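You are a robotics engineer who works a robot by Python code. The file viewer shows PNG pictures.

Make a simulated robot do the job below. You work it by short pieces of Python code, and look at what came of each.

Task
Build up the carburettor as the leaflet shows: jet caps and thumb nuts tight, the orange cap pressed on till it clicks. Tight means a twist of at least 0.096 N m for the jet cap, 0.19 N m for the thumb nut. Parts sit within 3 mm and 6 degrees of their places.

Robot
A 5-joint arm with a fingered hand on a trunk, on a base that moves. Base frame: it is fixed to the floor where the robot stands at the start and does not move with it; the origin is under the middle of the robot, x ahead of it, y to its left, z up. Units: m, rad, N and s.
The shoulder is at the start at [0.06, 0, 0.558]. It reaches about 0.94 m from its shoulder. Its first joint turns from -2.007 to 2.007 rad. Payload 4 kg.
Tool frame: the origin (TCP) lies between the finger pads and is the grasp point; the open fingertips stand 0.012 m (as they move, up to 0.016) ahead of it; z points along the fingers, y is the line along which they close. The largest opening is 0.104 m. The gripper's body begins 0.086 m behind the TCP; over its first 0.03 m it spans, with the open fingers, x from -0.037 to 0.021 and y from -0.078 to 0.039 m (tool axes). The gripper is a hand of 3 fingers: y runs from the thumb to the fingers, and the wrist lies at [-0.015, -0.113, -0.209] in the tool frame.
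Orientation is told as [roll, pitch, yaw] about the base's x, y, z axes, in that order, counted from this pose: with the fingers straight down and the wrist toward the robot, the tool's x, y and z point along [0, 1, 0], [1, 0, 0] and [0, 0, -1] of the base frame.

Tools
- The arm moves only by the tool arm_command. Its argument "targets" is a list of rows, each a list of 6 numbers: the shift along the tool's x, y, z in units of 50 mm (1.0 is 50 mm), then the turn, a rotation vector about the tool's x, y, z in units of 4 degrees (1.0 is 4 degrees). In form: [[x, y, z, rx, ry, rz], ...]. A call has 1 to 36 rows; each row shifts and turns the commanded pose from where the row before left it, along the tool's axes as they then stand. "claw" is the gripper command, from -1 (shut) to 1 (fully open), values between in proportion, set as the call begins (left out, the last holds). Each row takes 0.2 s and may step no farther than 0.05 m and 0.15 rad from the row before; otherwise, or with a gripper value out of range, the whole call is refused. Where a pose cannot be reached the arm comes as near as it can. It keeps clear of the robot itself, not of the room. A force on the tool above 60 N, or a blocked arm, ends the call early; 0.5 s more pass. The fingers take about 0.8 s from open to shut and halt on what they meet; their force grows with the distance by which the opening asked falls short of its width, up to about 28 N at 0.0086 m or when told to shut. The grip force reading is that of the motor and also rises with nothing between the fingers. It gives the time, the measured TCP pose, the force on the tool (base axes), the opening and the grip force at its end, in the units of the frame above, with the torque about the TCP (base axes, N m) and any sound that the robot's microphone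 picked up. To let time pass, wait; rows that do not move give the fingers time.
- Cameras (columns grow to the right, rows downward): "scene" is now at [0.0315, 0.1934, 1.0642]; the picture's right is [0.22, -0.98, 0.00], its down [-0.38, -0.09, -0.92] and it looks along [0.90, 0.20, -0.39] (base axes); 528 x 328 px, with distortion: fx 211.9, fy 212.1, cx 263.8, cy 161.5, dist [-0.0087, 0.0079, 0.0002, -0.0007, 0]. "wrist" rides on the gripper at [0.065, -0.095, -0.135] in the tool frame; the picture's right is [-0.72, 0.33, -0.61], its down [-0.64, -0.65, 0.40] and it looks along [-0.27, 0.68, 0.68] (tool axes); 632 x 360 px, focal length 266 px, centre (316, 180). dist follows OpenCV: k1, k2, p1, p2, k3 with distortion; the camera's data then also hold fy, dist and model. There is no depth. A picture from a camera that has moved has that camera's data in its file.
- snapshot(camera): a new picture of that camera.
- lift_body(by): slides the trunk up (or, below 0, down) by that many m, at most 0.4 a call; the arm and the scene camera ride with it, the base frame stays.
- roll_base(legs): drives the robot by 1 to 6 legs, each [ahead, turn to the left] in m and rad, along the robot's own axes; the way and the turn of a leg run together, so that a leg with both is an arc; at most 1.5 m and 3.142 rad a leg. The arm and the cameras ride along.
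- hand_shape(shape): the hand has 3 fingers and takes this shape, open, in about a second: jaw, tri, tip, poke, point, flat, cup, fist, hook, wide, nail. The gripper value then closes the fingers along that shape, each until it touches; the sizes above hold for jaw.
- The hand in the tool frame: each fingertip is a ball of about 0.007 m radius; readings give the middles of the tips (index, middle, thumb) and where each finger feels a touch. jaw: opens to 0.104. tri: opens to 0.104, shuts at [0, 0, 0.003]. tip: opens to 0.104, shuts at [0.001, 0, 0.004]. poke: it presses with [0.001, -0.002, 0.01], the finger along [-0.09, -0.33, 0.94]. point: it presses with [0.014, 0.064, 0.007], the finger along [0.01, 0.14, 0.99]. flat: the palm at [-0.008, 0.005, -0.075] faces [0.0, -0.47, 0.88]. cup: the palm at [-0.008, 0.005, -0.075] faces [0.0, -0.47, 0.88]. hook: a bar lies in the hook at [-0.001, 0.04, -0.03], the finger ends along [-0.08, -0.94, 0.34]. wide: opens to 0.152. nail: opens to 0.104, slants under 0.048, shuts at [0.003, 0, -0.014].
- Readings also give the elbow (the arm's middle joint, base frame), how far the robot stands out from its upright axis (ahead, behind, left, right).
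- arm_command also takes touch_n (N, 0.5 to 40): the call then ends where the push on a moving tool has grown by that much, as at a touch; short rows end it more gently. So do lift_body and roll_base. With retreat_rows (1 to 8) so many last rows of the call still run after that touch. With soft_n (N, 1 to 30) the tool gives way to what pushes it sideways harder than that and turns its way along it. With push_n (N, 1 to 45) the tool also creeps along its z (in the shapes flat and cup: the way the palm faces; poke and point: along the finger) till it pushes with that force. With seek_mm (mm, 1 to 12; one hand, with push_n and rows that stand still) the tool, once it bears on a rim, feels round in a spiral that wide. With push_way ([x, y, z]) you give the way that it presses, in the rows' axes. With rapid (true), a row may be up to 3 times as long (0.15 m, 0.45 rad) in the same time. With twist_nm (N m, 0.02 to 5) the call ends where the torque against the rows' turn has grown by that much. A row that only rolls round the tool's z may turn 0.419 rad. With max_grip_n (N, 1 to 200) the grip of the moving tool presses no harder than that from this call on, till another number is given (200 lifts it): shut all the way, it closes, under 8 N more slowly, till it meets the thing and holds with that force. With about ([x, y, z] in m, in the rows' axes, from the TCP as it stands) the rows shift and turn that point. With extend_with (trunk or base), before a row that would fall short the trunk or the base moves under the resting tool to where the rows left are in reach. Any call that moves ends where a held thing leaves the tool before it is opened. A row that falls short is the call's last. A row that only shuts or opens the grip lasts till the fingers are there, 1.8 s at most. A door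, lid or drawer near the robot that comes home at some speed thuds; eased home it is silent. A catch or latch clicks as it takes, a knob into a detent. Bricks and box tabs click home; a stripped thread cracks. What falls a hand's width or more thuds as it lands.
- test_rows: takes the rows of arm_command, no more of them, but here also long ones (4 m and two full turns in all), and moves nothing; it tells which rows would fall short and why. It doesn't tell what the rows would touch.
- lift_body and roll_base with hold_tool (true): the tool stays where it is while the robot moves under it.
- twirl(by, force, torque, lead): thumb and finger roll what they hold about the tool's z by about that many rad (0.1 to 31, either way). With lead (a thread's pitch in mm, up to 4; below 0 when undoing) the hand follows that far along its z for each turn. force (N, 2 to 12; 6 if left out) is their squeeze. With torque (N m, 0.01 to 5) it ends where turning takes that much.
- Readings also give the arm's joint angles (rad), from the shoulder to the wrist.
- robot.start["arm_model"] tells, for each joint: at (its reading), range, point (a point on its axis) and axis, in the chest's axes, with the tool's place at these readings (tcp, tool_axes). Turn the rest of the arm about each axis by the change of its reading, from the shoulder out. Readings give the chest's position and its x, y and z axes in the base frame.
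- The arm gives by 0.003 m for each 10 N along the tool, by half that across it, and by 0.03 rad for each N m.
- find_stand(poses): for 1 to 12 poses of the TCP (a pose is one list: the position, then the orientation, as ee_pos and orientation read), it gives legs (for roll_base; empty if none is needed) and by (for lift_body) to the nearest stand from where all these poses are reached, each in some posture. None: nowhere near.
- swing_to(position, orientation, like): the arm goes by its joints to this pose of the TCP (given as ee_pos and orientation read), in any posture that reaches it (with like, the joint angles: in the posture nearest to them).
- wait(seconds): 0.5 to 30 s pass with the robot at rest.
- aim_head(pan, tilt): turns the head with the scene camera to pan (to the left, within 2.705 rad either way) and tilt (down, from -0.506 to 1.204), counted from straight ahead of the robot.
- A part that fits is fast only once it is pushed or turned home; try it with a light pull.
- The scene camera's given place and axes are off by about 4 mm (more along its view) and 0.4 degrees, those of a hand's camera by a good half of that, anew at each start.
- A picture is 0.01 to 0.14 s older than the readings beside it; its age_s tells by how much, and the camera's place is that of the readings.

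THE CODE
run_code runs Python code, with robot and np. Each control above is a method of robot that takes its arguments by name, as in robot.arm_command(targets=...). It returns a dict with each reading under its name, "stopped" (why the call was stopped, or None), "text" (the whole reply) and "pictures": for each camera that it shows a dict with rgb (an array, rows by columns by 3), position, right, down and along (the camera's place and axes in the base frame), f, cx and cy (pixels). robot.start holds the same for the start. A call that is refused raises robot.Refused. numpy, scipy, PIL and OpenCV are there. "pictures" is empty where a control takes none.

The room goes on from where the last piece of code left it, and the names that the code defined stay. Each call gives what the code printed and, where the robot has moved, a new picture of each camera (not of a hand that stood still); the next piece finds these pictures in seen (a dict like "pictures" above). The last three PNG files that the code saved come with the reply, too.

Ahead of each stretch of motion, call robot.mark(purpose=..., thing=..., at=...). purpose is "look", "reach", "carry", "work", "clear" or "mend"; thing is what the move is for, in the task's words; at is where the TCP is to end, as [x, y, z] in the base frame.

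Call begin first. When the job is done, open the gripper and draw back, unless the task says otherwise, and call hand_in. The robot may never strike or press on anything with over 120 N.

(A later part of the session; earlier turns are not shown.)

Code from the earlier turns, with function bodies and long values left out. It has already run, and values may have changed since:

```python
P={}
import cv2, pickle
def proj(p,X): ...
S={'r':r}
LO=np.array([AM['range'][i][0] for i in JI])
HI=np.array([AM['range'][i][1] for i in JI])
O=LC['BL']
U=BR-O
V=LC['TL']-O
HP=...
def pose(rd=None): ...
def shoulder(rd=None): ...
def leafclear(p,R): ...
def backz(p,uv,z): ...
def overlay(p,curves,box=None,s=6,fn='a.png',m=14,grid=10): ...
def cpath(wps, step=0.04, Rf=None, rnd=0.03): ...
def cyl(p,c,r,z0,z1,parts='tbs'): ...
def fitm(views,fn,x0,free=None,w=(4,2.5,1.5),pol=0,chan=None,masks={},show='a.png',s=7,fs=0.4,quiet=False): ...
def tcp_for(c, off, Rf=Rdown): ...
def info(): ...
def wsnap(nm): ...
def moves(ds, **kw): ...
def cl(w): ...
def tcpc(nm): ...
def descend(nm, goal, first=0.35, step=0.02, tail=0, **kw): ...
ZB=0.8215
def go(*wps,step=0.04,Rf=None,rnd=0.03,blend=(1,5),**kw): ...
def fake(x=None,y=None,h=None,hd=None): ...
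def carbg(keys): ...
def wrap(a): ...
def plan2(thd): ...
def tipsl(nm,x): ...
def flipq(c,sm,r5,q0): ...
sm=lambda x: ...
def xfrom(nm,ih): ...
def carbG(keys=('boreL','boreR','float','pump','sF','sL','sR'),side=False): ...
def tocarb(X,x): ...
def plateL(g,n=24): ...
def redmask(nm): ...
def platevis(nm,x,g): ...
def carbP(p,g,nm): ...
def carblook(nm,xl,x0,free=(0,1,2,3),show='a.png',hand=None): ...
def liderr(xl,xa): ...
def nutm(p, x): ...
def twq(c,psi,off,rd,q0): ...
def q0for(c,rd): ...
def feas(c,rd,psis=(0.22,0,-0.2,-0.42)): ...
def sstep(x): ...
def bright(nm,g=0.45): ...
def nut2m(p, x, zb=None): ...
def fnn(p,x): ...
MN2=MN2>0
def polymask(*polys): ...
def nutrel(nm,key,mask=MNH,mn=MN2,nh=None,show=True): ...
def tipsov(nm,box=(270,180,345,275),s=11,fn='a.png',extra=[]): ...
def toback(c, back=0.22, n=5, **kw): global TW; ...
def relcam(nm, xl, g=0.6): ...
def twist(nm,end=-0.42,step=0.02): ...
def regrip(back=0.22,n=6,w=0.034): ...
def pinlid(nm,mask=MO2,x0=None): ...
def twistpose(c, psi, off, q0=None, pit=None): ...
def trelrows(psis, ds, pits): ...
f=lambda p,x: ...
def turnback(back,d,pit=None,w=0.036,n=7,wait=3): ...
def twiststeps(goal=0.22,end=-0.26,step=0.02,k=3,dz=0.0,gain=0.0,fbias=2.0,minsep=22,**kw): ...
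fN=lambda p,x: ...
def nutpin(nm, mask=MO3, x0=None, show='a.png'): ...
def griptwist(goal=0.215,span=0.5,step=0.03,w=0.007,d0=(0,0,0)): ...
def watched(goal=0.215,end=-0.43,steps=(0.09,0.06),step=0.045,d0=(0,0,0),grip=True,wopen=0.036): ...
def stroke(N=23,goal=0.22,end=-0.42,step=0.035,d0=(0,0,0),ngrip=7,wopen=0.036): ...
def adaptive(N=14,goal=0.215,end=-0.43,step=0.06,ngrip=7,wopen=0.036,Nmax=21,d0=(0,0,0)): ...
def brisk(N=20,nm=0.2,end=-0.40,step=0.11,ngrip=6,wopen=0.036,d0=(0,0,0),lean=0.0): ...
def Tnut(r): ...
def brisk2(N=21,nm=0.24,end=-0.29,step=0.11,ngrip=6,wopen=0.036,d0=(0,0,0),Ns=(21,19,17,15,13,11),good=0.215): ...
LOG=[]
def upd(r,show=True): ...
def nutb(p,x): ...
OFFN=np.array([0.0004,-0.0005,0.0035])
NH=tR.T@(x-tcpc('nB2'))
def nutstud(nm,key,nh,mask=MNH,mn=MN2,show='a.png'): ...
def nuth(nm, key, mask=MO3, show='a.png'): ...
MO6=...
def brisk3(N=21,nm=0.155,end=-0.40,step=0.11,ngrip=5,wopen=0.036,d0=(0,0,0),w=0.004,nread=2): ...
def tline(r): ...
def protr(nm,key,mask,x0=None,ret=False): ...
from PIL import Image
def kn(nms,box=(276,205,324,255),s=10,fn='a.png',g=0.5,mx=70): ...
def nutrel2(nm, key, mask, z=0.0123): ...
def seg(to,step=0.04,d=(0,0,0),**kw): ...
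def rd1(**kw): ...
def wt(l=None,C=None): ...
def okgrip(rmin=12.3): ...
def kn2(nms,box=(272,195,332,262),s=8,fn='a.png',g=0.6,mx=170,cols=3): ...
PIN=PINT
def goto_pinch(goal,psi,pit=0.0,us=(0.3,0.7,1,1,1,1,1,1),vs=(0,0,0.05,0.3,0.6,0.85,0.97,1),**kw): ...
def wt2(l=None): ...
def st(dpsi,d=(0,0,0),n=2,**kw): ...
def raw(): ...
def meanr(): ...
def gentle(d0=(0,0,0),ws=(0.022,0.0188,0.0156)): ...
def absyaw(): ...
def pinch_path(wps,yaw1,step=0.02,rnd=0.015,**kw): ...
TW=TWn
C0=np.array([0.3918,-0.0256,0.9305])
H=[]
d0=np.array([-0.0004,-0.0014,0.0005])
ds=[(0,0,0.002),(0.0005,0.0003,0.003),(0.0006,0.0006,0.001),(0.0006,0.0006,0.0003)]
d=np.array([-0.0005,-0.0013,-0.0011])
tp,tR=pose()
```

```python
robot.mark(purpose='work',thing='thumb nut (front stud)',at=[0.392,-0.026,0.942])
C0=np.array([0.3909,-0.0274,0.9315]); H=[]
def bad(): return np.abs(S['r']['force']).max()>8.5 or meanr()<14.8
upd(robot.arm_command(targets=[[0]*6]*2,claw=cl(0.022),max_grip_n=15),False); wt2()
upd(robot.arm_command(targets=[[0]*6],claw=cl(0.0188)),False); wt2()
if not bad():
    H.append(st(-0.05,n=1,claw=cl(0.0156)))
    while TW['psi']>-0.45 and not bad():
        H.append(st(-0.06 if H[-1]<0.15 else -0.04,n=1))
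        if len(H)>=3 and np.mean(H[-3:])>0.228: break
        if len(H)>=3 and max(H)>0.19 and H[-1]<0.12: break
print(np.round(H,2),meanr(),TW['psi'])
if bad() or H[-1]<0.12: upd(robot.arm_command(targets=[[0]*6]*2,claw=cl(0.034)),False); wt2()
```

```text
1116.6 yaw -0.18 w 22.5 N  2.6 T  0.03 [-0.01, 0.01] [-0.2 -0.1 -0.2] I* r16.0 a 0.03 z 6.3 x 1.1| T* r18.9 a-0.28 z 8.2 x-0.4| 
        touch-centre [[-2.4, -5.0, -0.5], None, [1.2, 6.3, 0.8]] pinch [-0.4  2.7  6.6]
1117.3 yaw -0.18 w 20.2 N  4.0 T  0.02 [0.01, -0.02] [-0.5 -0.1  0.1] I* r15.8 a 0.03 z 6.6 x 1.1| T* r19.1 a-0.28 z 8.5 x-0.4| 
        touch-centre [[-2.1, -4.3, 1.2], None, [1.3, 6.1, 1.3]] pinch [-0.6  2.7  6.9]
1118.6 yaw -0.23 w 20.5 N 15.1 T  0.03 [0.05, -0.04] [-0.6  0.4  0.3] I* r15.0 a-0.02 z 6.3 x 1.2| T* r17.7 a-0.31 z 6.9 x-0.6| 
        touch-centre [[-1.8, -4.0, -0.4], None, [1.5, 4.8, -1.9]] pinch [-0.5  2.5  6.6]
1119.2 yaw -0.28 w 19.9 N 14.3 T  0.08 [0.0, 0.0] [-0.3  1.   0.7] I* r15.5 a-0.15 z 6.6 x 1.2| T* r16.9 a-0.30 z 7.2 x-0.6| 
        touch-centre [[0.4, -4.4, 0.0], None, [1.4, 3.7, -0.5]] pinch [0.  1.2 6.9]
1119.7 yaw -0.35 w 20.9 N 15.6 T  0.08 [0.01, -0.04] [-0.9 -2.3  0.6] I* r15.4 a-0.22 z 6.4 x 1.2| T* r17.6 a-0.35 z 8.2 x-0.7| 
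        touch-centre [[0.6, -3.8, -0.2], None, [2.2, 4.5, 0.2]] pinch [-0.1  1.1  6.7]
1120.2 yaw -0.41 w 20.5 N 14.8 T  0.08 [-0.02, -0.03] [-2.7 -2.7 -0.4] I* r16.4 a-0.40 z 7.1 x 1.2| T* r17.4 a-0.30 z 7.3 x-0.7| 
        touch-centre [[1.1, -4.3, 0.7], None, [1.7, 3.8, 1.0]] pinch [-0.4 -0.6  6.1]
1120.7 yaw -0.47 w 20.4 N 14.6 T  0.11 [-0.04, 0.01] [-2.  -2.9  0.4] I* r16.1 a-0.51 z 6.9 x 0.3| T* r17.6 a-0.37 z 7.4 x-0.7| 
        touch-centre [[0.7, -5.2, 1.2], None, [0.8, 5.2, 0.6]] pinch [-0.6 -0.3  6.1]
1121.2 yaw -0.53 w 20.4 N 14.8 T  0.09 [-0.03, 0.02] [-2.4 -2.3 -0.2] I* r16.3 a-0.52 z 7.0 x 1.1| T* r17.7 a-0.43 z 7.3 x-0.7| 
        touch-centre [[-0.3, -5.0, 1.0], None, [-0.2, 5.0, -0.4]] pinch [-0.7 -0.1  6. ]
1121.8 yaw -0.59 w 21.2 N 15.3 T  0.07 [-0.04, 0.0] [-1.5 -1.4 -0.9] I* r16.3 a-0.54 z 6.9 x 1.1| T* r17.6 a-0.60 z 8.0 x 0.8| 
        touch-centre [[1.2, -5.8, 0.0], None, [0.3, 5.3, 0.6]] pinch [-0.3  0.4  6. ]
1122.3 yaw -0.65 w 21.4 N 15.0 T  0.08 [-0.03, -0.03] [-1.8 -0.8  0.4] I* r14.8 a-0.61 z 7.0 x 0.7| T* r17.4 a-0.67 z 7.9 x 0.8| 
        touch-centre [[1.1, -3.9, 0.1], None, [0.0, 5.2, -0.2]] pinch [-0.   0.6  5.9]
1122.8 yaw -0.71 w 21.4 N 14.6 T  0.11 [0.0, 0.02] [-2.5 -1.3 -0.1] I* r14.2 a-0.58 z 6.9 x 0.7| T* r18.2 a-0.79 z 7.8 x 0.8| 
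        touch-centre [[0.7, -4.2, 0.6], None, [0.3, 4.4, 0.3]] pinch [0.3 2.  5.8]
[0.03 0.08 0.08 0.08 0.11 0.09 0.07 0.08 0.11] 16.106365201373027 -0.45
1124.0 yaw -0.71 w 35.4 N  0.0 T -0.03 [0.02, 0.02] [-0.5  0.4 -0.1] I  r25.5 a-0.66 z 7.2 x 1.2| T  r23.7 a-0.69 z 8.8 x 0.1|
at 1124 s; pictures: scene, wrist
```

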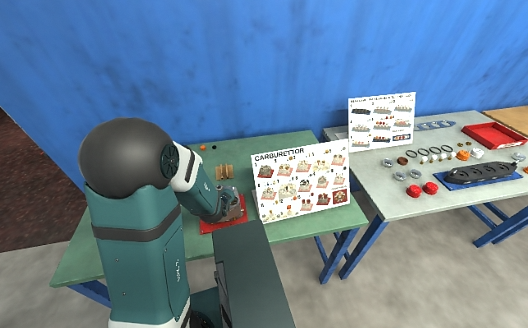

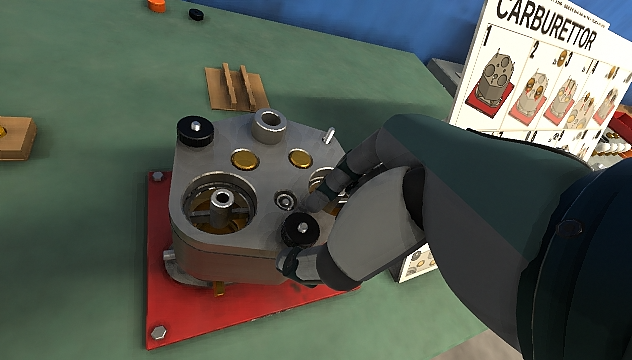

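```python
tp,tR=pose(); c=tp+tR@PIN; print((c-C0)*1000); d=C0+[0.0,0.0012,0.0075]-c; print(d*1000)
turnback(0.41,d,w=0.034,n=9,wait=0); wt2(); tp,tR=pose(); print((tp+tR@PIN-C0)*1000)
wsnap('d5'); R,pin,xn=nuth('d5','sF',MO6,show=None)
```

```text
[ 0.3087 -0.0133  7.8023]
[-0.3087  1.2133 -0.3023]
t 1126.3 pos [0.3905, -0.0257, 0.9417] ori [-0.291, 0.0, 0.153] F [0.5, 0.5, 0.0] T [0.02, 0.03, -0.01] w 0.0357 g 0.0 stop None
1126.3 yaw  0.15 w 35.7 N  0.0 T -0.01 [0.02, 0.03] [0.5 0.5 0. ] I  r24.1 a 0.22 z 5.4 x 1.2| T  r25.1 a 0.11 z 7.7 x 0.1| 
[-1.2703  0.7825  6.5695]
fit [425.2 -26.3 931.7  -0.9   0.    0. ] med 0.27 n 135
yaw,roll,pitch [-0.49  0.    0.  ]
fit [-33.9   0.6  12.2] med 0.17 n 72
pinch [-35.1672   0.4074   6.7997] pinch-nut [-1.2247 -0.195 ] nut top 12.151544741388205
at 1126 s; pictures: scene, wrist
```

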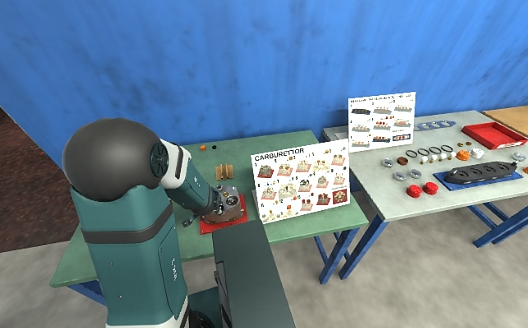

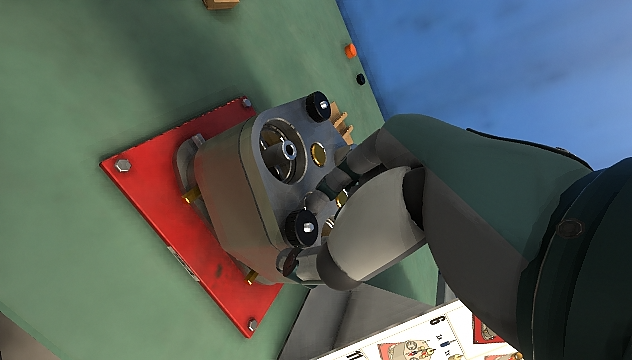

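```python
H=[]; d0=(0.0009,0,0.0010)
upd(robot.arm_command(targets=trelrows([TW['psi']]*2,[d0]*2,[0]*2),claw=cl(0.022),max_grip_n=15),False); wt2()
upd(robot.arm_command(targets=[[0]*6],claw=cl(0.0188)),False); wt2()
if not bad():
    H.append(st(-0.03,n=1,claw=cl(0.0156)))
    while TW['psi']>-0.45 and not bad():
        if H[-1]>0.15: H.append(st(-0.04,n=1,max_grip_n=18))
        else: H.append(st(-0.06,n=1))
        if len(H)>=3 and np.mean(H[-3:])>0.228: break
        if len(H)>=3 and max(H)>0.19 and H[-1]<0.12: break
print(np.round(H,2),meanr(),TW['psi'])
if bad() or H[-1]<0.12: upd(robot.arm_command(targets=[[0]*6]*2,claw=cl(0.034)),False); wt2()
```

```text
1127.1 yaw  0.15 w 26.1 N 13.1 T  0.03 [0.0, 0.0] [-1.3  0.5 -0.6] I  r19.3 a 0.19 z 7.5 x-0.4| T* r18.6 a 0.07 z 9.7 x-0.4| 
        touch-centre [None, None, [0.9, 8.2, 1.2]] pinch [0.3 1.7 7.8]
1127.8 yaw  0.15 w 21.7 N 13.3 T -0.01 [0.0, -0.02] [ 0.1 -0.2  0.5] I* r17.2 a 0.23 z 8.4 x-0.2| T* r15.2 a 0.04 z 9.4 x-0.3| 
        touch-centre [[1.2, -5.1, 0.2], None, [0.7, 5.4, 0.2]] pinch [0.3 1.8 7.7]
1128.5 yaw  0.12 w 20.6 N 15.2 T -0.03 [0.02, -0.01] [-1.1 -0.5  0.3] I* r16.2 a 0.36 z 8.0 x 1.8| T* r17.2 a 0.01 z 8.8 x-0.1| 
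        touch-centre [[-1.4, -4.5, 0.4], None, [0.2, 6.4, -0.3]] pinch [0.2 2.1 7.6]
1129.1 yaw  0.06 w 20.4 N 15.2 T  0.04 [0.0, -0.03] [-2.  -0.1  0.5] I* r16.1 a 0.23 z 7.0 x 1.0| T* r17.3 a-0.05 z 8.7 x-0.1| 
        touch-centre [[0.2, -4.8, 0.1], None, [0.1, 6.2, -1.7]] pinch [0.1 2.1 7.5]
1129.6 yaw  0.00 w 20.3 N 14.8 T  0.07 [0.03, -0.04] [-0.3 -0.3 -0.3] I* r15.7 a 0.18 z 6.1 x 0.7| T* r17.3 a-0.08 z 9.1 x-1.2| 
        touch-centre [[0.7, -5.1, -1.6], None, [0.1, 5.4, -0.3]] pinch [-0.1  2.6  7.3]
1130.2 yaw -0.06 w 20.2 N 14.4 T  0.08 [0.0, -0.07] [-0.8  0.6 -0.6] I* r15.3 a 0.17 z 6.9 x 1.1| T* r16.1 a-0.09 z 8.9 x-2.1| 
        touch-centre [[0.1, -4.5, -0.7], None, [1.6, 3.5, -1.2]] pinch [-0.   2.8  7.4]
1130.8 yaw -0.12 w 19.8 N 13.5 T  0.19 [0.01, -0.03] [-1.3  0.5  0.2] I* r15.6 a 0.15 z 8.0 x 0.8| T* r15.8 a-0.19 z 8.7 x-2.1| 
        touch-centre [[-0.8, -4.5, 0.3], None, [0.9, 4.0, -0.9]] pinch [0.5 3.5 7.3]
1131.6 yaw -0.15 w 20.5 N 17.6 T  0.16 [0.01, 0.0] [-1.8 -1.2  0.3] I* r15.7 a 0.09 z 8.9 x 0.9| T* r16.5 a-0.20 z 8.8 x-2.1| 
        touch-centre [[-0.6, -3.8, 0.7], None, [1.2, 4.2, -0.8]] pinch [-0.1  3.2  7.5]
1132.1 yaw -0.19 w 20.5 N 16.7 T  0.24 [-0.04, -0.05] [-2.6 -0.7 -1.3] I* r15.4 a 0.04 z 9.5 x 0.3| T* r16.3 a-0.26 z 9.1 x-2.1| 
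        touch-centre [[-0.7, -4.4, 1.5], None, [3.3, 4.0, -1.2]] pinch [0.3 3.4 7.7]
1132.8 yaw -0.23 w 21.0 N 17.3 T  0.26 [0.0, 0.01] [-0.7 -0.9 -0.3] I* r15.5 a-0.02 z 7.9 x-0.1| T* r18.1 a-0.30 z 9.5 x-2.2| 
        touch-centre [[-0.2, -4.1, -0.3], None, [2.7, 4.9, 0.5]] pinch [0.2 3.8 7.7]
1133.3 yaw -0.27 w 21.0 N 17.7 T  0.23 [-0.01, -0.02] [-1.1 -2.   0.4] I* r15.3 a-0.05 z 7.7 x-0.1| T* r18.3 a-0.34 z 9.3 x-2.2| 
        touch-centre [[-0.7, -3.7, -0.4], None, [2.5, 5.2, -0.4]] pinch [0.2 3.9 7.5]
[-0.03  0.04  0.07  0.08  0.19  0.16  0.24  0.26  0.23] 16.647897765183448 -0.019999999999999997
at 1133 s; pictures: scene, wrist
```

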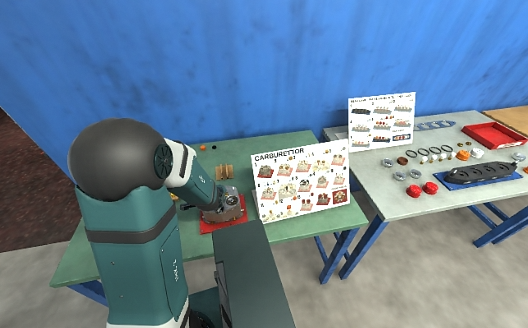

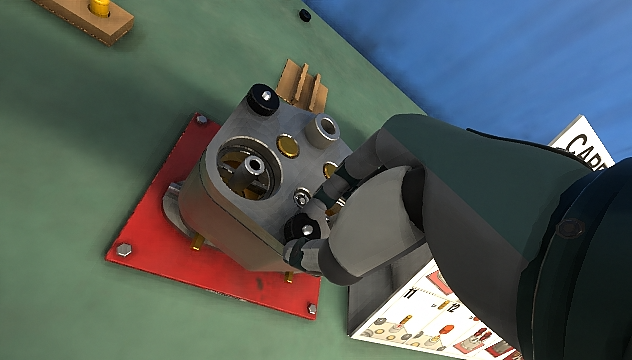

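```python
robot.mark(purpose='clear',thing='thumb nut (front stud)',at=[0.39,-0.026,0.99])
upd(robot.arm_command(targets=[[0]*6]*2,claw=cl(0.036)),False); wt2()
wsnap('d6'); R,pin,xn=nuth('d6','sF',MO6,show=None)
print(S['r']['text'])
```

```text
1134.6 yaw -0.28 w 34.5 N  0.0 T  0.02 [0.01, -0.01] [-0.3 -0.6 -0.4] I  r24.6 a-0.23 z 7.4 x 0.1| T  r26.0 a-0.33 z 9.0 x 0.1| 
fit [425.3 -27.6 931.2  -1.4   0.    0. ] med 0.23 n 232
yaw,roll,pitch [-0.81  0.    0.  ]
fit [-34.2   0.   12.2] med 0.11 n 72
pinch [-34.6349   1.3756   8.4544] pinch-nut [-0.4415  1.3667] nut top 12.15934777832048
time: 1134.6
ee_pos: [0.3914, -0.0264, 0.9435]
orientation: [0.017, 0.006, -0.277]
force: [-0.2, -0.4, -0.3]
mean force: [-0.31, -0.56, -0.43]
wrist_torque: [0.01, -0.01, 0.02]
gripper_width: 0.0345
grip_force: 0.0
shape: tip
fingertips: [[0.0001, 0.0244, 0.0045], [-0.0076, -0.0045, -0.0485], [0.0001, -0.0262, 0.0032]]
joint angles: [1.887, 0.284, 0.0, 2.436, 0.0, -0.22, 0.024]
elbow: [0.1075, 0.0318, 1.461]
joints allow a turn about the tool's z of: [0.0, 0.0]
trunk travel left (down, up): [-0.659, 0.331]
robot x, y, heading: [-0.018, 0.0067, 1.635]
stands out: [0.286, 0.286, 0.326, 0.457]
chest position: [-0.0183, 0.005, 1.1448]
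chest axes: [[-0.0591, 0.9983, 0.0], [-0.9983, -0.0591, 0.0], [0.0, 0.0, 1.0]]
head pan, tilt: [-1.85, 0.75]
stops so far: 3, the hardest at 85 N
at 1135 s; pictures: scene, wrist
```

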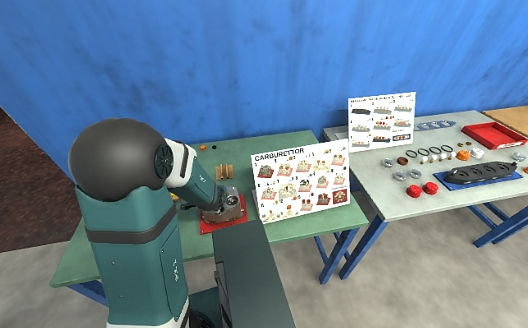

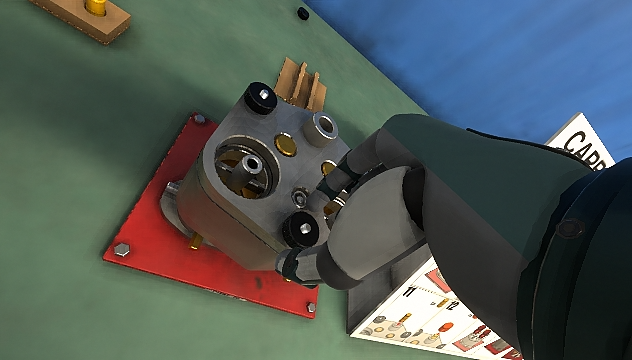

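```python
print(O,U,V)
def rectify(nm,a0,a1,b0,b1,res=900):
    p=P[nm]; W=res; Hh=int(res*(b1-b0)*np.linalg.norm(V)/((a1-a0)*np.linalg.norm(U)))
    A,B=np.meshgrid(np.linspace(a0,a1,W),np.linspace(b0,b1,Hh)); X=O+A[...,None]*U+B[...,None]*V
    uv=proj(p,X.reshape(-1,3)).reshape(Hh,W,2).astype(np.float32)
    return cv2.remap(p['rgb'],uv[...,0],uv[...,1],cv2.INTER_CUBIC)
# rank pictures by how large the leaflet's lower left appears
sc=[]
for nm,p in P.items():
    if nm.endswith(('b','L')) or 'rgb' not in p or 'rd' not in p: continue
    try:
        X=np.array([O+a*U+b*V for a,b in [(0,0),(0,1),(1,0),(1,1),(0.5,0.5),(0.25,0.2),(0.25,0.8),(0.5,0.2),(0.5,0.8)]])
        if ((X-p['position'])@p['along']).min()<0.05: continue
        uv=proj(p,X); h,w_=p['rgb'].shape[:2]; ins=((uv[:,0]>0)&(uv[:,0]<w_)&(uv[:,1]>0)&(uv[:,1]<h))
        sc.append((ins.sum(),round(float(np.linalg.norm(uv[5]-uv[6])*np.linalg.norm(uv[5]-uv[7]))),nm))
    except Exception as e: pass
print(sorted(sc,key=lambda t:-t[1]*(t[0]>=7))[:25])
```

```text
[ 0.3641 -0.1821  0.8137] [ 0.0167 -0.4297  0.    ] [0.1446 0.0096 0.2658]
[(np.int64(7), 11238, 'L1'), (np.int64(7), 9887, 'bA6'), (np.int64(7), 9883, 'bA11'), (np.int64(7), 9880, 'bA9'), (np.int64(7), 9880, 'bA10'), (np.int64(7), 9870, 'bA5'), (np.int64(8), 9518, 'bA8'), (np.int64(7), 9257, 'sC1'), (np.int64(8), 8974, 'sC5'), (np.int64(7), 7161, 'nA8'), (np.int64(7), 7137, 'd2'), (np.int64(7), 7134, 'd4'), (np.int64(7), 7121, 'd3'), (np.int64(7), 7063, 'nA16'), (np.int64(8), 6954, 'd6'), (np.int64(7), 6874, 'nA7'), (np.int64(7), 6847, 'nA23'), (np.int64(7), 6800, 'nA6'), (np.int64(7), 6762, 'nA11'), (np.int64(7), 6758, 'nA10'), (np.int64(7), 6744, 'nA25'), (np.int64(7), 6686, 'nA17'), (np.int64(7), 6670, 'nA4'), (np.int64(7), 6663, 'nA5'), (np.int64(7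), 6585, 'nA19')]
at 1135 s; pictures: none, as the robot has not moved
```

```python
ims=[rectify(nm,0,0.9,0.45,0.0,1300) if False else None for nm in ()]
def rect2(nm,a0,a1,b0,b1,W=1300):
    p=P[nm]; Hh=int(W*abs(b1-b0)*np.linalg.norm(V)/((a1-a0)*np.linalg.norm(U)))
    A,B=np.meshgrid(np.linspace(a0,a1,W),np.linspace(b0,b1,Hh)); X=O+A[...,None]*U+B[...,None]*V
    uv=proj(p,X.reshape(-1,3)).reshape(Hh,W,2).astype(np.float32)
    return cv2.remap(p['rgb'],uv[...,0],uv[...,1],cv2.INTER_CUBIC)
Image.fromarray(np.vstack([rect2(nm,0,0.85,0.36,0.0) for nm in ('L1','L2','d2') if nm in P])).save('a.png')
```

```text
at 1135 s; pictures: a.png
```

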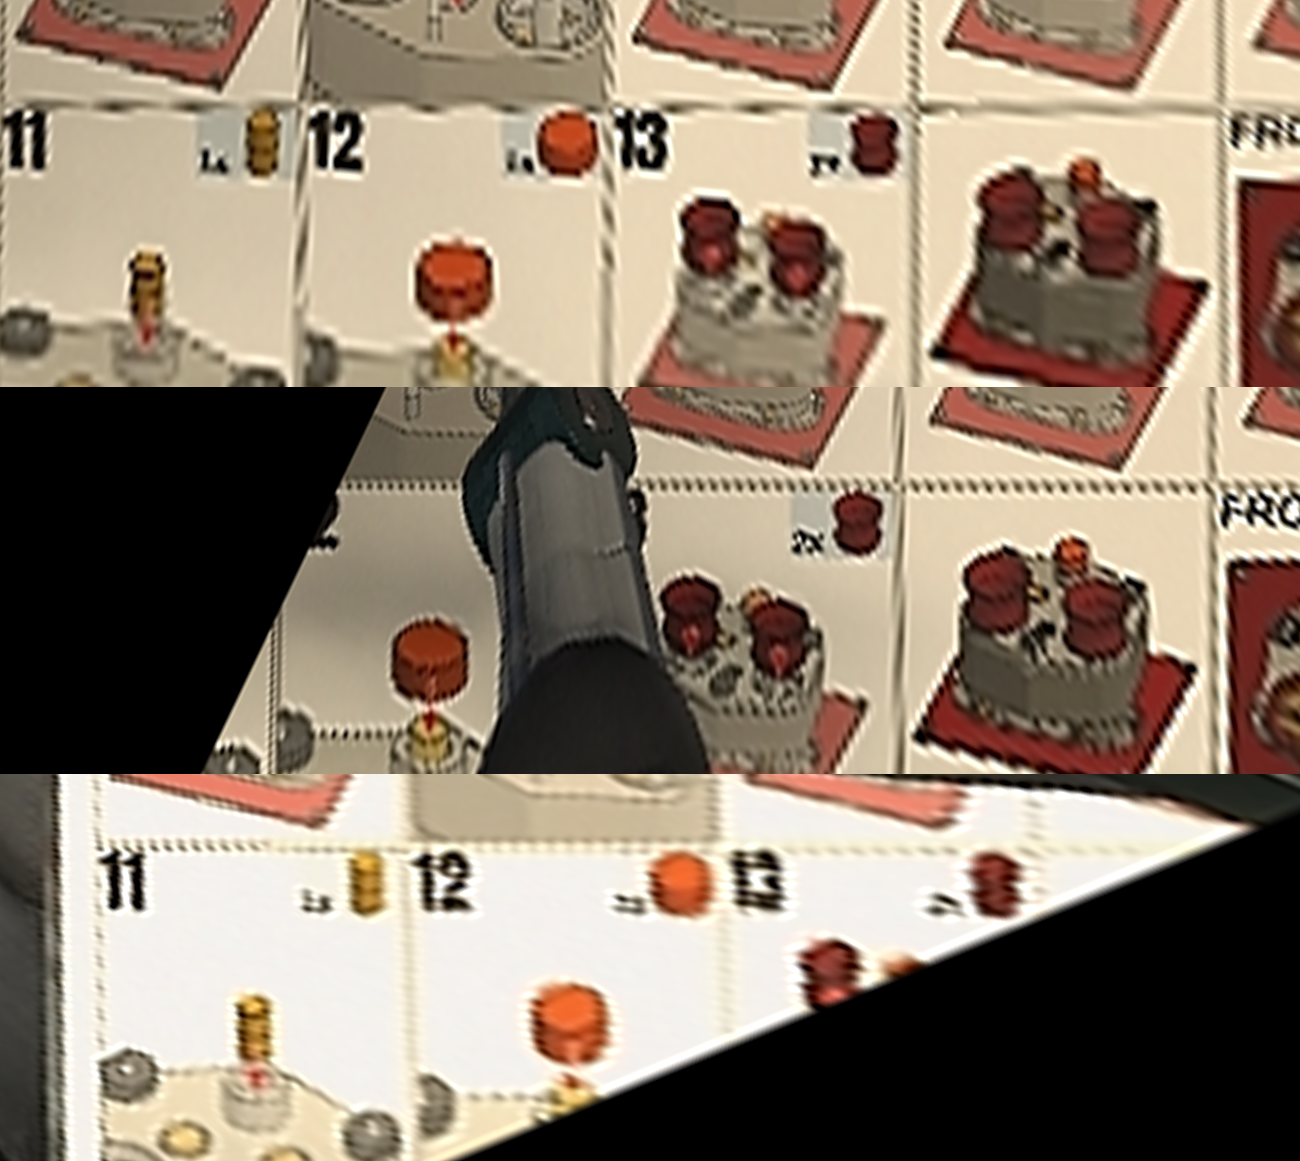

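```python
def chk(x,y,h,hd=0.0):
    rd=fake(x,y,h,hd); print('--- stand',x,y,h,hd,'shoulder',shoulder(rd))
    for nm,c,ps in [('nut3',[0.911,-0.010,0.829],(0,)),('nut3 up',[0.911,-0.010,0.89],(0,)),('cap',[0.920,0.054,0.83],(0,)),('cap up',[0.920,0.054,0.89],(0,)),('sR',[0.4821,-0.0861,0.939],(0.45,0.2,0,-0.25,-0.5)),('sR up',[0.4821,-0.0861,0.99],(0,)),('boss',[0.489,-0.027,0.96],(0,)),('valve',[0.582,0.193,0.846],(0,))]:
        print(nm,np.round(np.linalg.norm(np.array(c[:2])-shoulder(rd)[:2]),3),feas(c,rd,ps))
chk(0.06,0.13,1.146); chk(0.07,0.11,1.146)
print(LO,HI)
```

```text
--- stand 0.06 0.13 1.146 0.0 shoulder [0.12  0.13  1.146]
nut3 0.803 [(0, [0.19, 1.61, 0.21, 0.67, -0.0], np.float64(0.16), np.float64(0.315))]
nut3 up 0.803 [(0, [0.19, 1.39, 0.48, 0.63, -0.0], np.float64(0.0), np.float64(0.314))]
cap 0.804 [(0, [0.11, 1.61, 0.21, 0.67, -0.0], np.float64(0.22), np.float64(0.351))]
cap up 0.804 [(0, [0.11, 1.39, 0.47, 0.63, -0.0], np.float64(0.0), np.float64(0.351))]
sR 0.422 [(0.45, [0.53, 0.28, 2.48, -0.33, -0.51], np.float64(0.0), np.float64(0.08)), (0.2, [0.55, 0.28, 2.44, -0.24, -0.23], np.float64(0.0), np.float64(0.052)), (0, [0.57, 0.29, 2.44, -0.23, -0.0], np.float64(0.0), np.float64(0.033)), (-0.25, [0.6, 0.29, 2.47, -0.28, 0.28], np.float64(0.0), np.float64(0.022)), (-0.5, [0.62, 0.3, 2.54, -0.43, 0.58], np.float64(0.0), np.float64(0.028))]
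sR up 0.422 [(0, [0.57, 0.13, 2.42, -0.06, -0.0], np.float64(0.0), np.float64(0.034))]
boss 0.401 [(0, [0.44, 0.18, 2.5, -0.18, -0.0], np.float64(0.0), np.float64(0.093))]
valve 0.466 [(0, [-0.1, 0.64, 2.26, -0.41, -0.0], np.float64(0.0), np.float64(0.306))]
--- stand 0.07 0.11 1.146 0.0 shoulder [0.13  0.11  1.146]
nut3 0.79 [(0, [0.17, 1.42, 0.6, 0.48, -0.0], np.float64(0.0), np.float64(0.315))]
nut3 up 0.79 [(0, [0.17, 1.28, 0.68, 0.53, -0.0], np.float64(0.0), np.float64(0.313))]
cap 0.792 [(0, [0.09, 1.43, 0.57, 0.5, -0.0], np.float64(0.0), np.float64(0.351))]
cap up 0.792 [(0, [0.09, 1.3, 0.66, 0.54, -0.0], np.float64(0.0), np.float64(0.35))]
sR 0.403 [(0.45, [0.5, 0.25, 2.54, -0.36, -0.51], np.float64(0.0), np.float64(0.081)), (0.2, [0.52, 0.25, 2.5, -0.27, -0.22], np.float64(0.0), np.float64(0.053)), (0, [0.55, 0.25, 2.5, -0.25, -0.0], np.float64(0.0), np.float64(0.034)), (-0.25, [0.57, 0.25, 2.53, -0.31, 0.28], np.float64(0.0), np.float64(0.021)), (-0.5, [0.59, 0.27, 2.57, -0.39, 0.56], np.float64(2.84), np.float64(0.028))]
sR up 0.403 [(0, [0.55, 0.09, 2.48, -0.07, -0.0], np.float64(0.0), np.float64(0.033))]
boss 0.384 [(0, [0.4, 0.14, 2.55, -0.2, -0.0], np.float64(0.0), np.float64(0.094))]
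valve 0.46 [(0, [-0.15, 0.64, 2.28, -0.42, -0.0], np.float64(0.0), np.float64(0.301))]
[-1.9548 -0.3142  0.0349 -2.0071 -3.002 ] [1.9548 2.7053 2.5656 2.0071 3.002 ]
at 1135 s; pictures: none, as the robot has not moved
```

```python
def orange(I):
    I=I.astype(float); return (I[...,0]>150)&(I[...,0]>1.7*I[...,1])&(I[...,2]<70)
res=[]
for nm in ['c10','c11','c12','c16','c9','d2','d4','d6','nA10']:
    p=P[nm]; out=[]
    for c in ([0.920,0.054,0.829],[0.911,-0.010,0.828]):
        uv=proj(p,np.array([c]))[0]; u0,v0=int(uv[0]),int(uv[1])
        if v0<14: out.append(None); continue
        I=p['rgb'][v0-14:v0+15,u0-16:u0+17].astype(float)
        m=orange(I) if c[1]>0 else I.max(2)<45
        n_,lab,stt,cen=cv2.connectedComponentsWithStats(m.astype(np.uint8))
        if n_<2: out.append(None); continue
        k=1+np.argmax(stt[1:,4]); cc=cen[k]+[u0-16,v0-14]; out.append(backz(p,cc,c[2]).round(4))
    print(nm,out)
print(HP.shape,HP.min(0),HP.max(0))
a,b,q,e=twq(np.array([0.4821,-0.0861,0.939]),-0.9,PIN,fake(0.066,0.13,1.146,0),q0for([0.4821,-0.0861,0.939],fake(0.066,0.13,1.146,0)))
Hh=a+HP@b.T; aa=np.clip((Hh-O)@U/(U@U),0,1); bb_=np.clip((Hh-O)@V/(V@V),0,1); dd=np.linalg.norm(Hh-(O+aa[:,None]*U+bb_[:,None]*V),axis=1); k=np.argsort(dd)[:4]; print(HP[k],dd[k],Hh[k])
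```

```text
c10 [array([[0.924 , 0.0523, 0.829 ]]), array([[ 0.9138, -0.0113,  0.828 ]])]
c11 [array([[0.9242, 0.0523, 0.829 ]]), array([[ 0.9121, -0.0116,  0.828 ]])]
c12 [array([[0.9258, 0.054 , 0.829 ]]), array([[ 0.9134, -0.01  ,  0.828 ]])]
c16 [array([[0.9277, 0.0521, 0.829 ]]), array([[ 0.9137, -0.0114,  0.828 ]])]
c9 [array([[0.9266, 0.0529, 0.829 ]]), array([[ 0.9159, -0.0114,  0.828 ]])]
d2 [None, array([[ 0.9132, -0.0105,  0.828 ]])]
d4 [None, array([[ 0.9169, -0.0109,  0.828 ]])]
d6 [None, array([[ 0.9156, -0.0108,  0.828 ]])]
nA10 [None, None]
(9, 3) [-0.05  -0.113 -0.209] [0.085 0.074 0.011]
[[-0.04   0.04  -0.09 ]
 [-0.028  0.074 -0.04 ]
 [ 0.024  0.074 -0.04 ]
 [-0.011  0.066  0.011]] [0.0241 0.0424 0.0806 0.0848] [[ 0.4605 -0.1556  1.0214]
 [ 0.4995 -0.1681  0.9753]
 [ 0.5392 -0.1365  0.9869]
 [ 0.5164 -0.1444  0.9294]]
at 1135 s; pictures: none, as the robot has not moved
```

```python
def blueness(I): I=I.astype(float); return I[...,2]-I[...,1]
for nm in ['c10','c11','c12','c16','c9','d2','d4','d6']:
    p=P[nm]; out=[]
    for y in (0.15,0.06,-0.01,-0.1):
        xs=np.arange(0.94,1.08,0.001); X=np.c_[xs,xs*0+y,xs*0+ZB]; uv=proj(p,X)
        ok=(uv[:,0]>1)&(uv[:,0]<630)&(uv[:,1]>1)&(uv[:,1]<358)
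        if ok.sum()<100: out.append(None); continue
        from scipy.ndimage import map_coordinates
        b=map_coordinates(blueness(p['rgb']),[uv[ok,1],uv[ok,0]],order=1); mid=(b[:10].mean()+b[-10:].mean())/2
        out.append(round(float(xs[ok][np.argmax(b>mid)]),3))
    print(nm,out)
kn2(['c11'],box=(180,20,330,120),s=7,cols=1,g=0.8,mx=230)
# finger outline from the scene camera is poor; use stands-out reading
for l in LOG[-3:]: print(l['stands out'],l['ee_pos'],l['gripper_width'])
print([(k,P[k]['rd']['stands out'],P[k]['rd']['ee_pos'],P[k]['rd']['gripper_width'],P[k]['rd']['shape'],P[k]['rd']['robot x, y, heading'],P[k]['rd']['orientation']) for k in ['kA1','kA2','bB1','bB2','tA1','rA1','pA1','sB2'] if k in P])
```

```text
c10 [None, 0.976, 0.984, 0.979]
c11 [0.98, 0.973, 0.979, 0.977]
c12 [None, 0.975, 0.984, 0.979]
c16 [0.983, 0.976, 0.983, 0.979]
c9 [0.985, 0.978, 0.986, 0.981]
d2 [None, None, 0.984, 0.978]
d4 [None, None, 0.988, 0.982]
d6 [None, None, None, 0.979]
[0.286, 0.286, 0.326, 0.452] [0.392, -0.0241, 0.9429] 0.021
[0.286, 0.286, 0.326, 0.452] [0.392, -0.0241, 0.9427] 0.021
[0.286, 0.286, 0.326, 0.457] [0.3914, -0.0264, 0.9435] 0.0345
[('kA1', [0.719, 0.286, 0.546, 0.326], [0.7025, 0.5045, 0.8326], 0.0323, 'tip', [0.0298, -0.0003, 0.004], [0.002, -0.006, 0.668]), ('kA2', [0.719, 0.286, 0.546, 0.326], [0.702, 0.505, 0.8324], 0.0081, 'tip', [0.0298, -0.0003, 0.004], [0.002, -0.008, 0.668]), ('bB1', [0.741, 0.286, 0.326, 0.326], [0.6638, 0.1841, 0.8525], 0.0336, 'tip', [-0.0337, -0.0002, 0.003], [0.001, 0.0, 0.259]), ('bB2', [0.74, 0.286, 0.326, 0.326], [0.6637, 0.1842, 0.8527], 0.009, 'tip', [-0.0337, -0.0002, 0.003], [0.001, 0.0, 0.259]), ('tA1', [0.666, 0.286, 0.326, 0.326], [0.5829, 0.2397, 0.8731], 0.0274, 'tip', [-0.034, -0.0012, 0.001], [0.001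, 0.001, 0.377]), ('rA1', [0.626, 0.286, 0.483, 0.326], [0.5231, 0.4329, 0.8427], 0.0783, 'jaw', [-0.034, -0.0012, 0.001], [0.001, -0.002, 0.692]), ('pA1', [0.687, 0.286, 0.456, 0.326], [0.6083, 0.4149, 0.8727], 0.0255, 'tip', [-0.0337, -0.0002, 0.003], [-0.001, -0.004, 0.599]), ('sB2', [0.833, 0.286, 0.326, 0.326], [0.8437, 0.1132, 0.8329], 0.0257, 'tip', [0.0474, -0.0022, 0.002], [-0.476, -0.002, 0.713])]
at 1135 s; pictures: a.png
```

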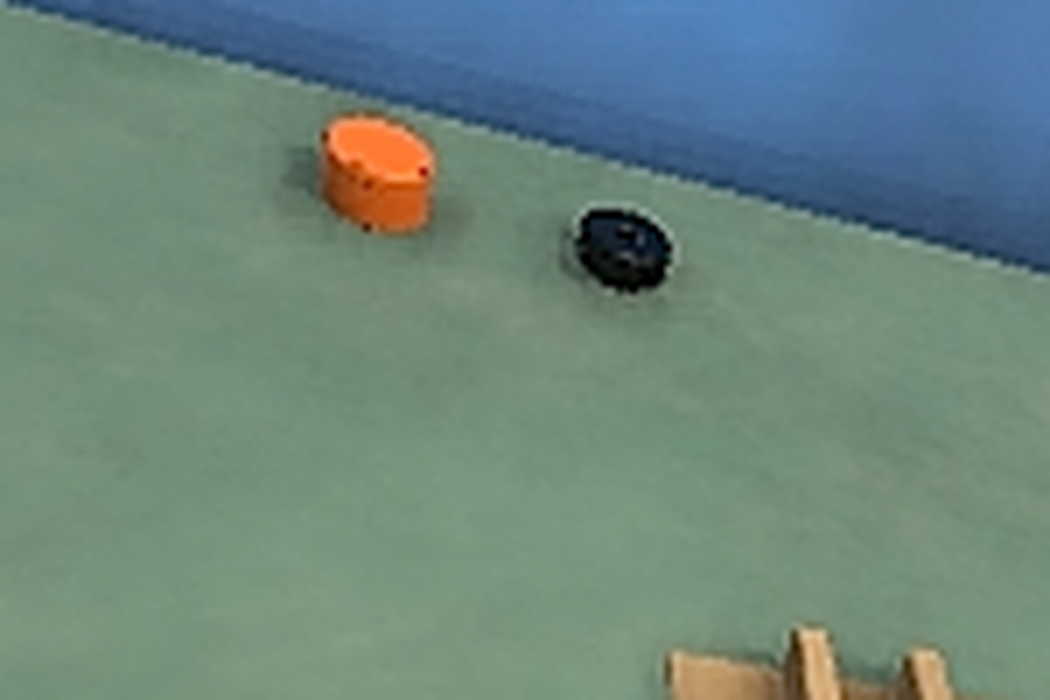

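```python
robot.mark(purpose='reach',thing='thumb nut (third, on the bench)',at=[0.914,-0.011,0.8325])
s=shoulder(); tp,tR=pose(); d=tp[:2]-s[:2]; az0=np.arctan2(d[1],d[0]); r0=np.linalg.norm(d); az1=1.635-0.17
wps=[tp+[0,0,0.07]]+[np.r_[s[:2]+(r0+(0.5-r0)*u)*np.array([np.cos(az0+(az1-az0)*u),np.sin(az0+(az1-az0)*u)]),1.015] for u in np.linspace(0.1,1,10)]
ps=cpath(wps,0.042); print(len(ps),min(leafclear(*x) for x in ps))
r=go(*wps,step=0.042)
r=upd(robot.roll_base(legs=[[0.083,0],[0.065,-1.635],[0.053,0]])); print(r['robot x, y, heading'],r['chest position'],r['stands out'])
r=upd(robot.aim_head(pan=-0.15,tilt=0.72),False)
```

```text
22 0.10375208207646584
t 1139.6 pos [0.0319, 0.5627, 1.0132] ori [0.0, -0.004, 1.436] F [-0.8, 0.1, 0.2] T [0.02, -0.01, -0.02] w 0.034 g 0.1 stop None
   err [ 0.9463  0.6005 -1.8   ] [ 0.004  -0.0005  0.0011]
t 1145.4 pos [0.6237, 0.0496, 1.0125] ori [0.0, -0.002, -0.195] F [-0.4, 0.3, -0.2] T [0.02, 0.0, 0.0] w 0.034 g 0.1 stop None
[0.0682, 0.1329, -0.005] [0.0716, 0.1306, 1.1465] [0.604, 0.286, 0.326, 0.326]
at 1148 s; pictures: scene, wrist
```

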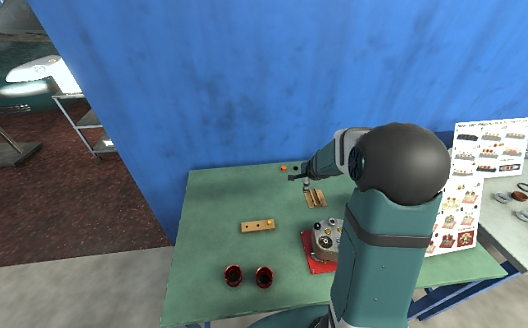

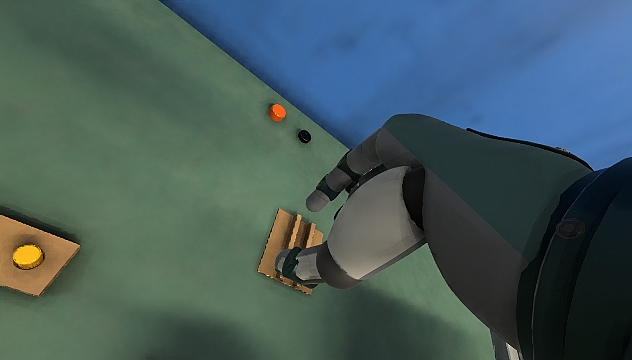

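```python
wsnap('e0'); b=bright('e0',0.6)
N3=fitm([b],nutb,[0.914,-0.011,ZB+0.0123],free=[0,1],w=(4,2.5,1.5),show=None); print(N3)
above=tcp_for([N3[0],N3[1],0.875],OFFN)
print(feas([N3[0],N3[1],0.829],S['r'],(0,)))
r=go([0.80,0.012,0.955],above,step=0.04,rnd=0.06,claw=cl(0.037))
wsnap('e1'); b=bright('e1',0.6)
N3b=fitm([b],nutb,N3,free=[0,1],w=(4,2.5,1.5),masks={b:MO6},show=None); print(N3b)
overlay(b,[X for X,_ in nutb(P[b],N3b)],s=14,fn='a.png',m=14)
```

```text
fit [913.5 -10.7 833.8] med 0.11 n 95
[ 0.9135 -0.0107  0.8338]
[(0, [0.2, 1.47, 0.49, 0.53, -0.0], np.float64(0.0), np.float64(0.317))]
t 1150.6 pos [0.9146, -0.0118, 0.8769] ori [0.003, 0.0, -0.202] F [0.8, -0.9, 0.4] T [0.0, 0.04, 0.01] w 0.0356 g 0.1 stop None
   err [ 0.7245 -0.5669 -1.6   ] [ 0.0029 -0.0006 -0.0027]
fit [910.  -12.2 833.8] med 0.14 n 92
[ 0.91   -0.0122  0.8338]
at 1151 s; pictures: scene, wrist, a.png
```

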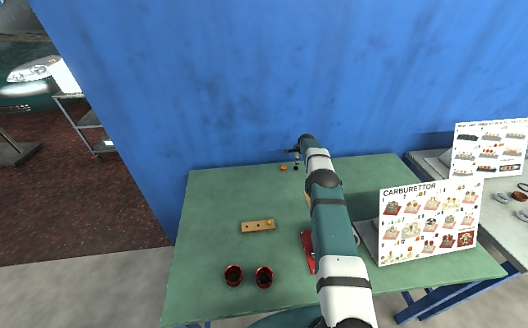

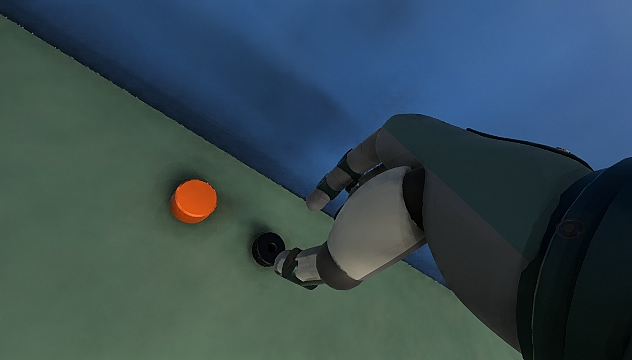

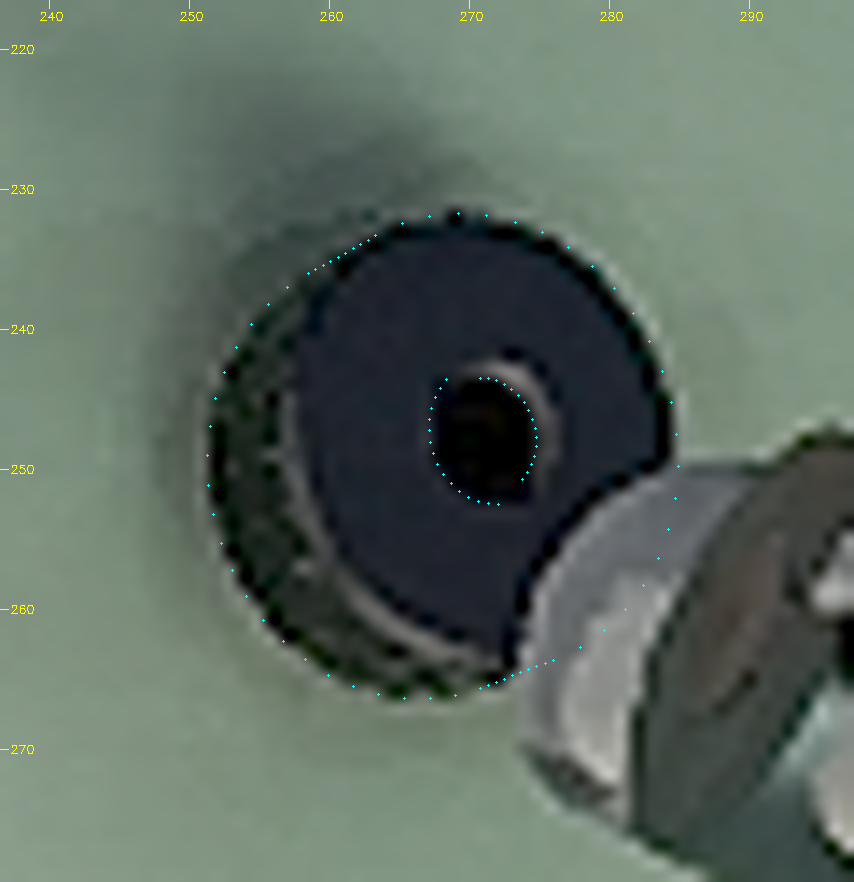

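```python
N3z=fitm([b],nutb,N3b,w=(2.5,1.5,1.2),masks={b:MO6},show=None); print(N3z)
capm=lambda p,x: cyl(p,x[:2],x[3],x[2]-x[4],x[2]-0.0005,'tbs')
xc0=np.array([0.922,0.052,ZB+0.016,0.0135,0.016])
def capm2(p,x): return cyl(p,x[:2],x[2],ZB,ZB+x[3],'tbs')
XCAP=fitm(['e1'],capm2,[0.922,0.052,0.0135,0.016],w=(5,3,1.5),show=None); print(XCAP)
XCAP0=fitm(['e0'],capm2,XCAP,w=(5,3,1.5),show=None)
overlay('e1',[X for X,_ in capm2(P['e1'],XCAP)],s=12,fn='a.png',m=10)
print(tcpc('e1'),pose()[0])
```

```text
fit [910.4 -12.6 832.9] med 0.12 n 92
[ 0.9104 -0.0126  0.8329]
fit [926.1  52.3  15.1  -1. ] med 0.08 n 67
[ 0.9261  0.0523  0.0151 -0.001 ]
fit [938.7  52.   14.3   1.1] med 0.08 n 67
[ 0.9137 -0.0114  0.8771] [ 0.9146 -0.0118  0.8769]
at 1151 s; pictures: a.png
```

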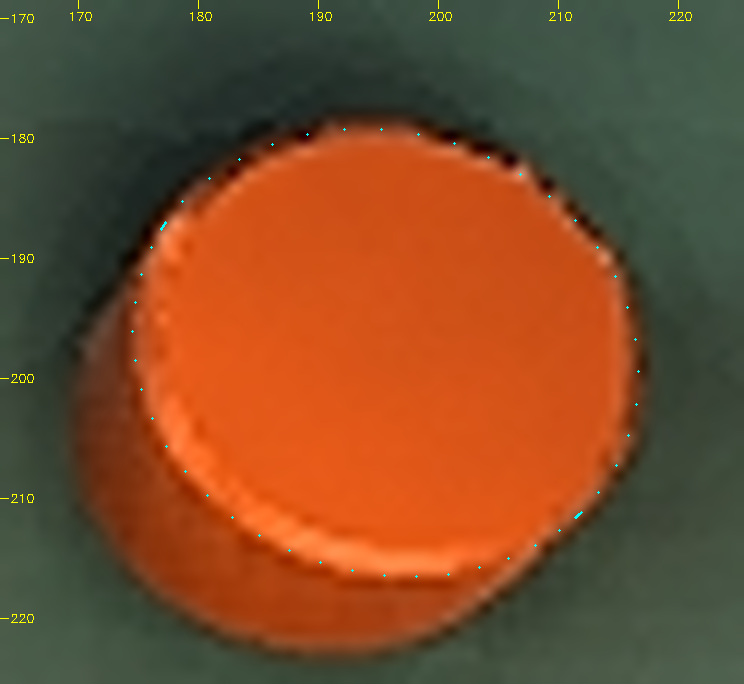

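```python
goal=tcp_for([0.9102,-0.0124,0.8295],OFFN); print(goal)
r=descend('e1',goal,touch_n=3)
wsnap('e2'); b=bright('e2',0.6)
xn=fitm([b],nutb,N3z,free=[0,1],w=(2.5,1.5,1.2),masks={b:MO6},show=None); xz=fitm([b],nutb,xn,w=(2,1.5,1.2),masks={b:MO6},show=None)
tp,tR=pose(); print('pinch-nut',(tcpc('e2')+tR@OFFN-xn)*1000,(tcpc('e2')+tR@OFFN-xz)*1000)
overlay(b,[X for X,_ in nutb(P[b],xz)],s=14,fn='a.png',m=14)
```

```text
[ 0.9106 -0.0129  0.833 ]
t 1152.7 pos [0.911, -0.0146, 0.8329] ori [0.001, 0.0, -0.204] F [0.0, -0.5, 0.9] T [-0.04, -0.03, -0.01] w 0.0357 g 0.1 stop None
fit [909.7 -12.6 832.9] med 0.12 n 78
fit [910.1 -12.9 832.3] med 0.09 n 79
pinch-nut [ 0.9946 -0.9627 -3.7893] [ 0.6314 -0.6587 -3.2012]
at 1153 s; pictures: scene, wrist, a.png
```

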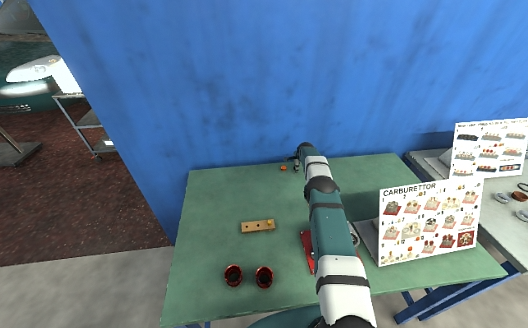

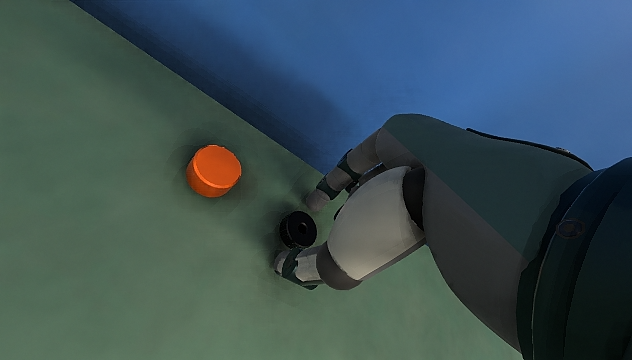

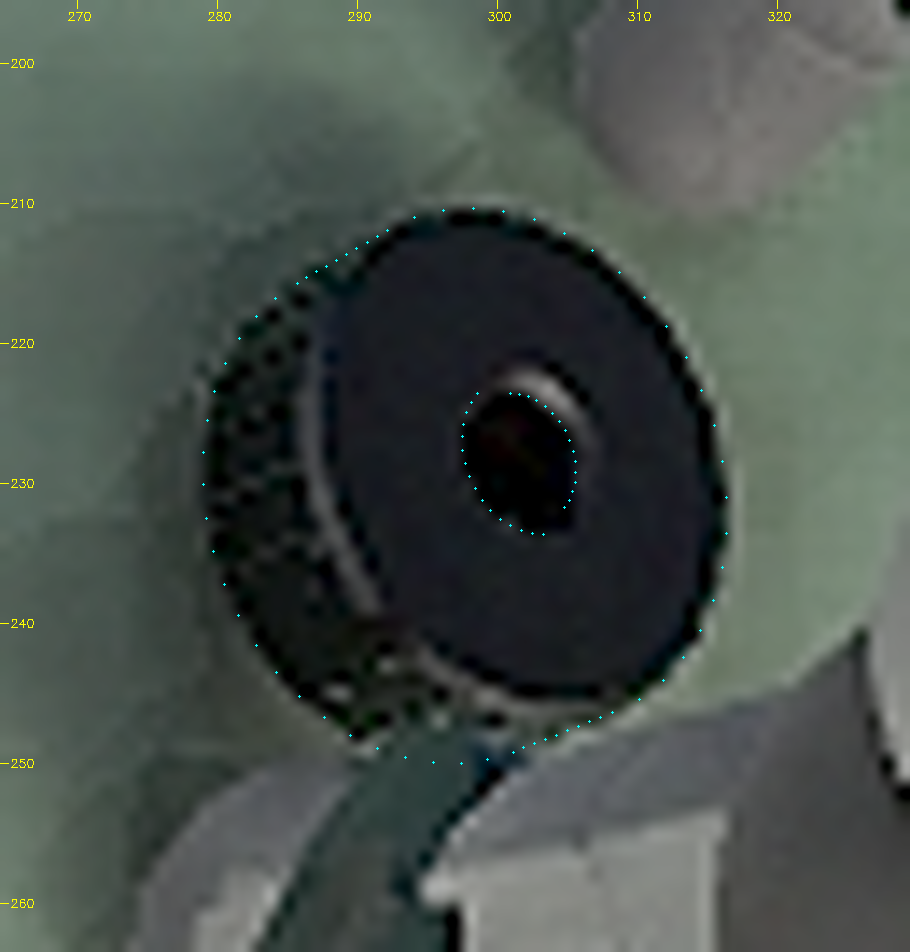

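```python
r=moves([[-0.0005,0.0006,-0.0006]]+[[0,0,0]]*6,claw=-1,max_grip_n=5); info()
wsnap('e3'); b=bright('e3',0.6); tp,tR=pose()
xn=fitm([b],nutb,xz,free=[0,1],w=(2.5,1.5,1.2),masks={b:MN2},show=None)
print('old NH',NH); NH3=tR.T@(xn-tcpc('e3')); print(NH3)
overlay(b,[X for X,_ in nutb(P[b],xn)],s=14,fn='a.png',m=14)
```

```text
t 1154.3 pos [0.9106, -0.0119, 0.8333] ori [0.001, 0.0, -0.202] F [0.0, -0.1, 2.0] T [-0.01, 0.04, 0.0] w 0.0155 g 4.9 stop None
mean force: [-0.26, 0.07, 1.7]
shape: tip
fingertips: [[-0.0006, 0.0157, 0.0046], [-0.0078, -0.0045, -0.0535], [-0.0008, -0.0183, 0.0043]]
touch: [[0.0011, 0.0118, 0.0057], -, [0.0001, -0.0137, 0.0056]]
stops so far: 3, the hardest at 85 N
fit [911.6 -13.8 832.3] med 0.19 n 64
old NH [ 0.0013  0.0015 -0.0015]
[-0.0012  0.002   0.0011]
at 1154 s; pictures: scene, wrist, a.png
```

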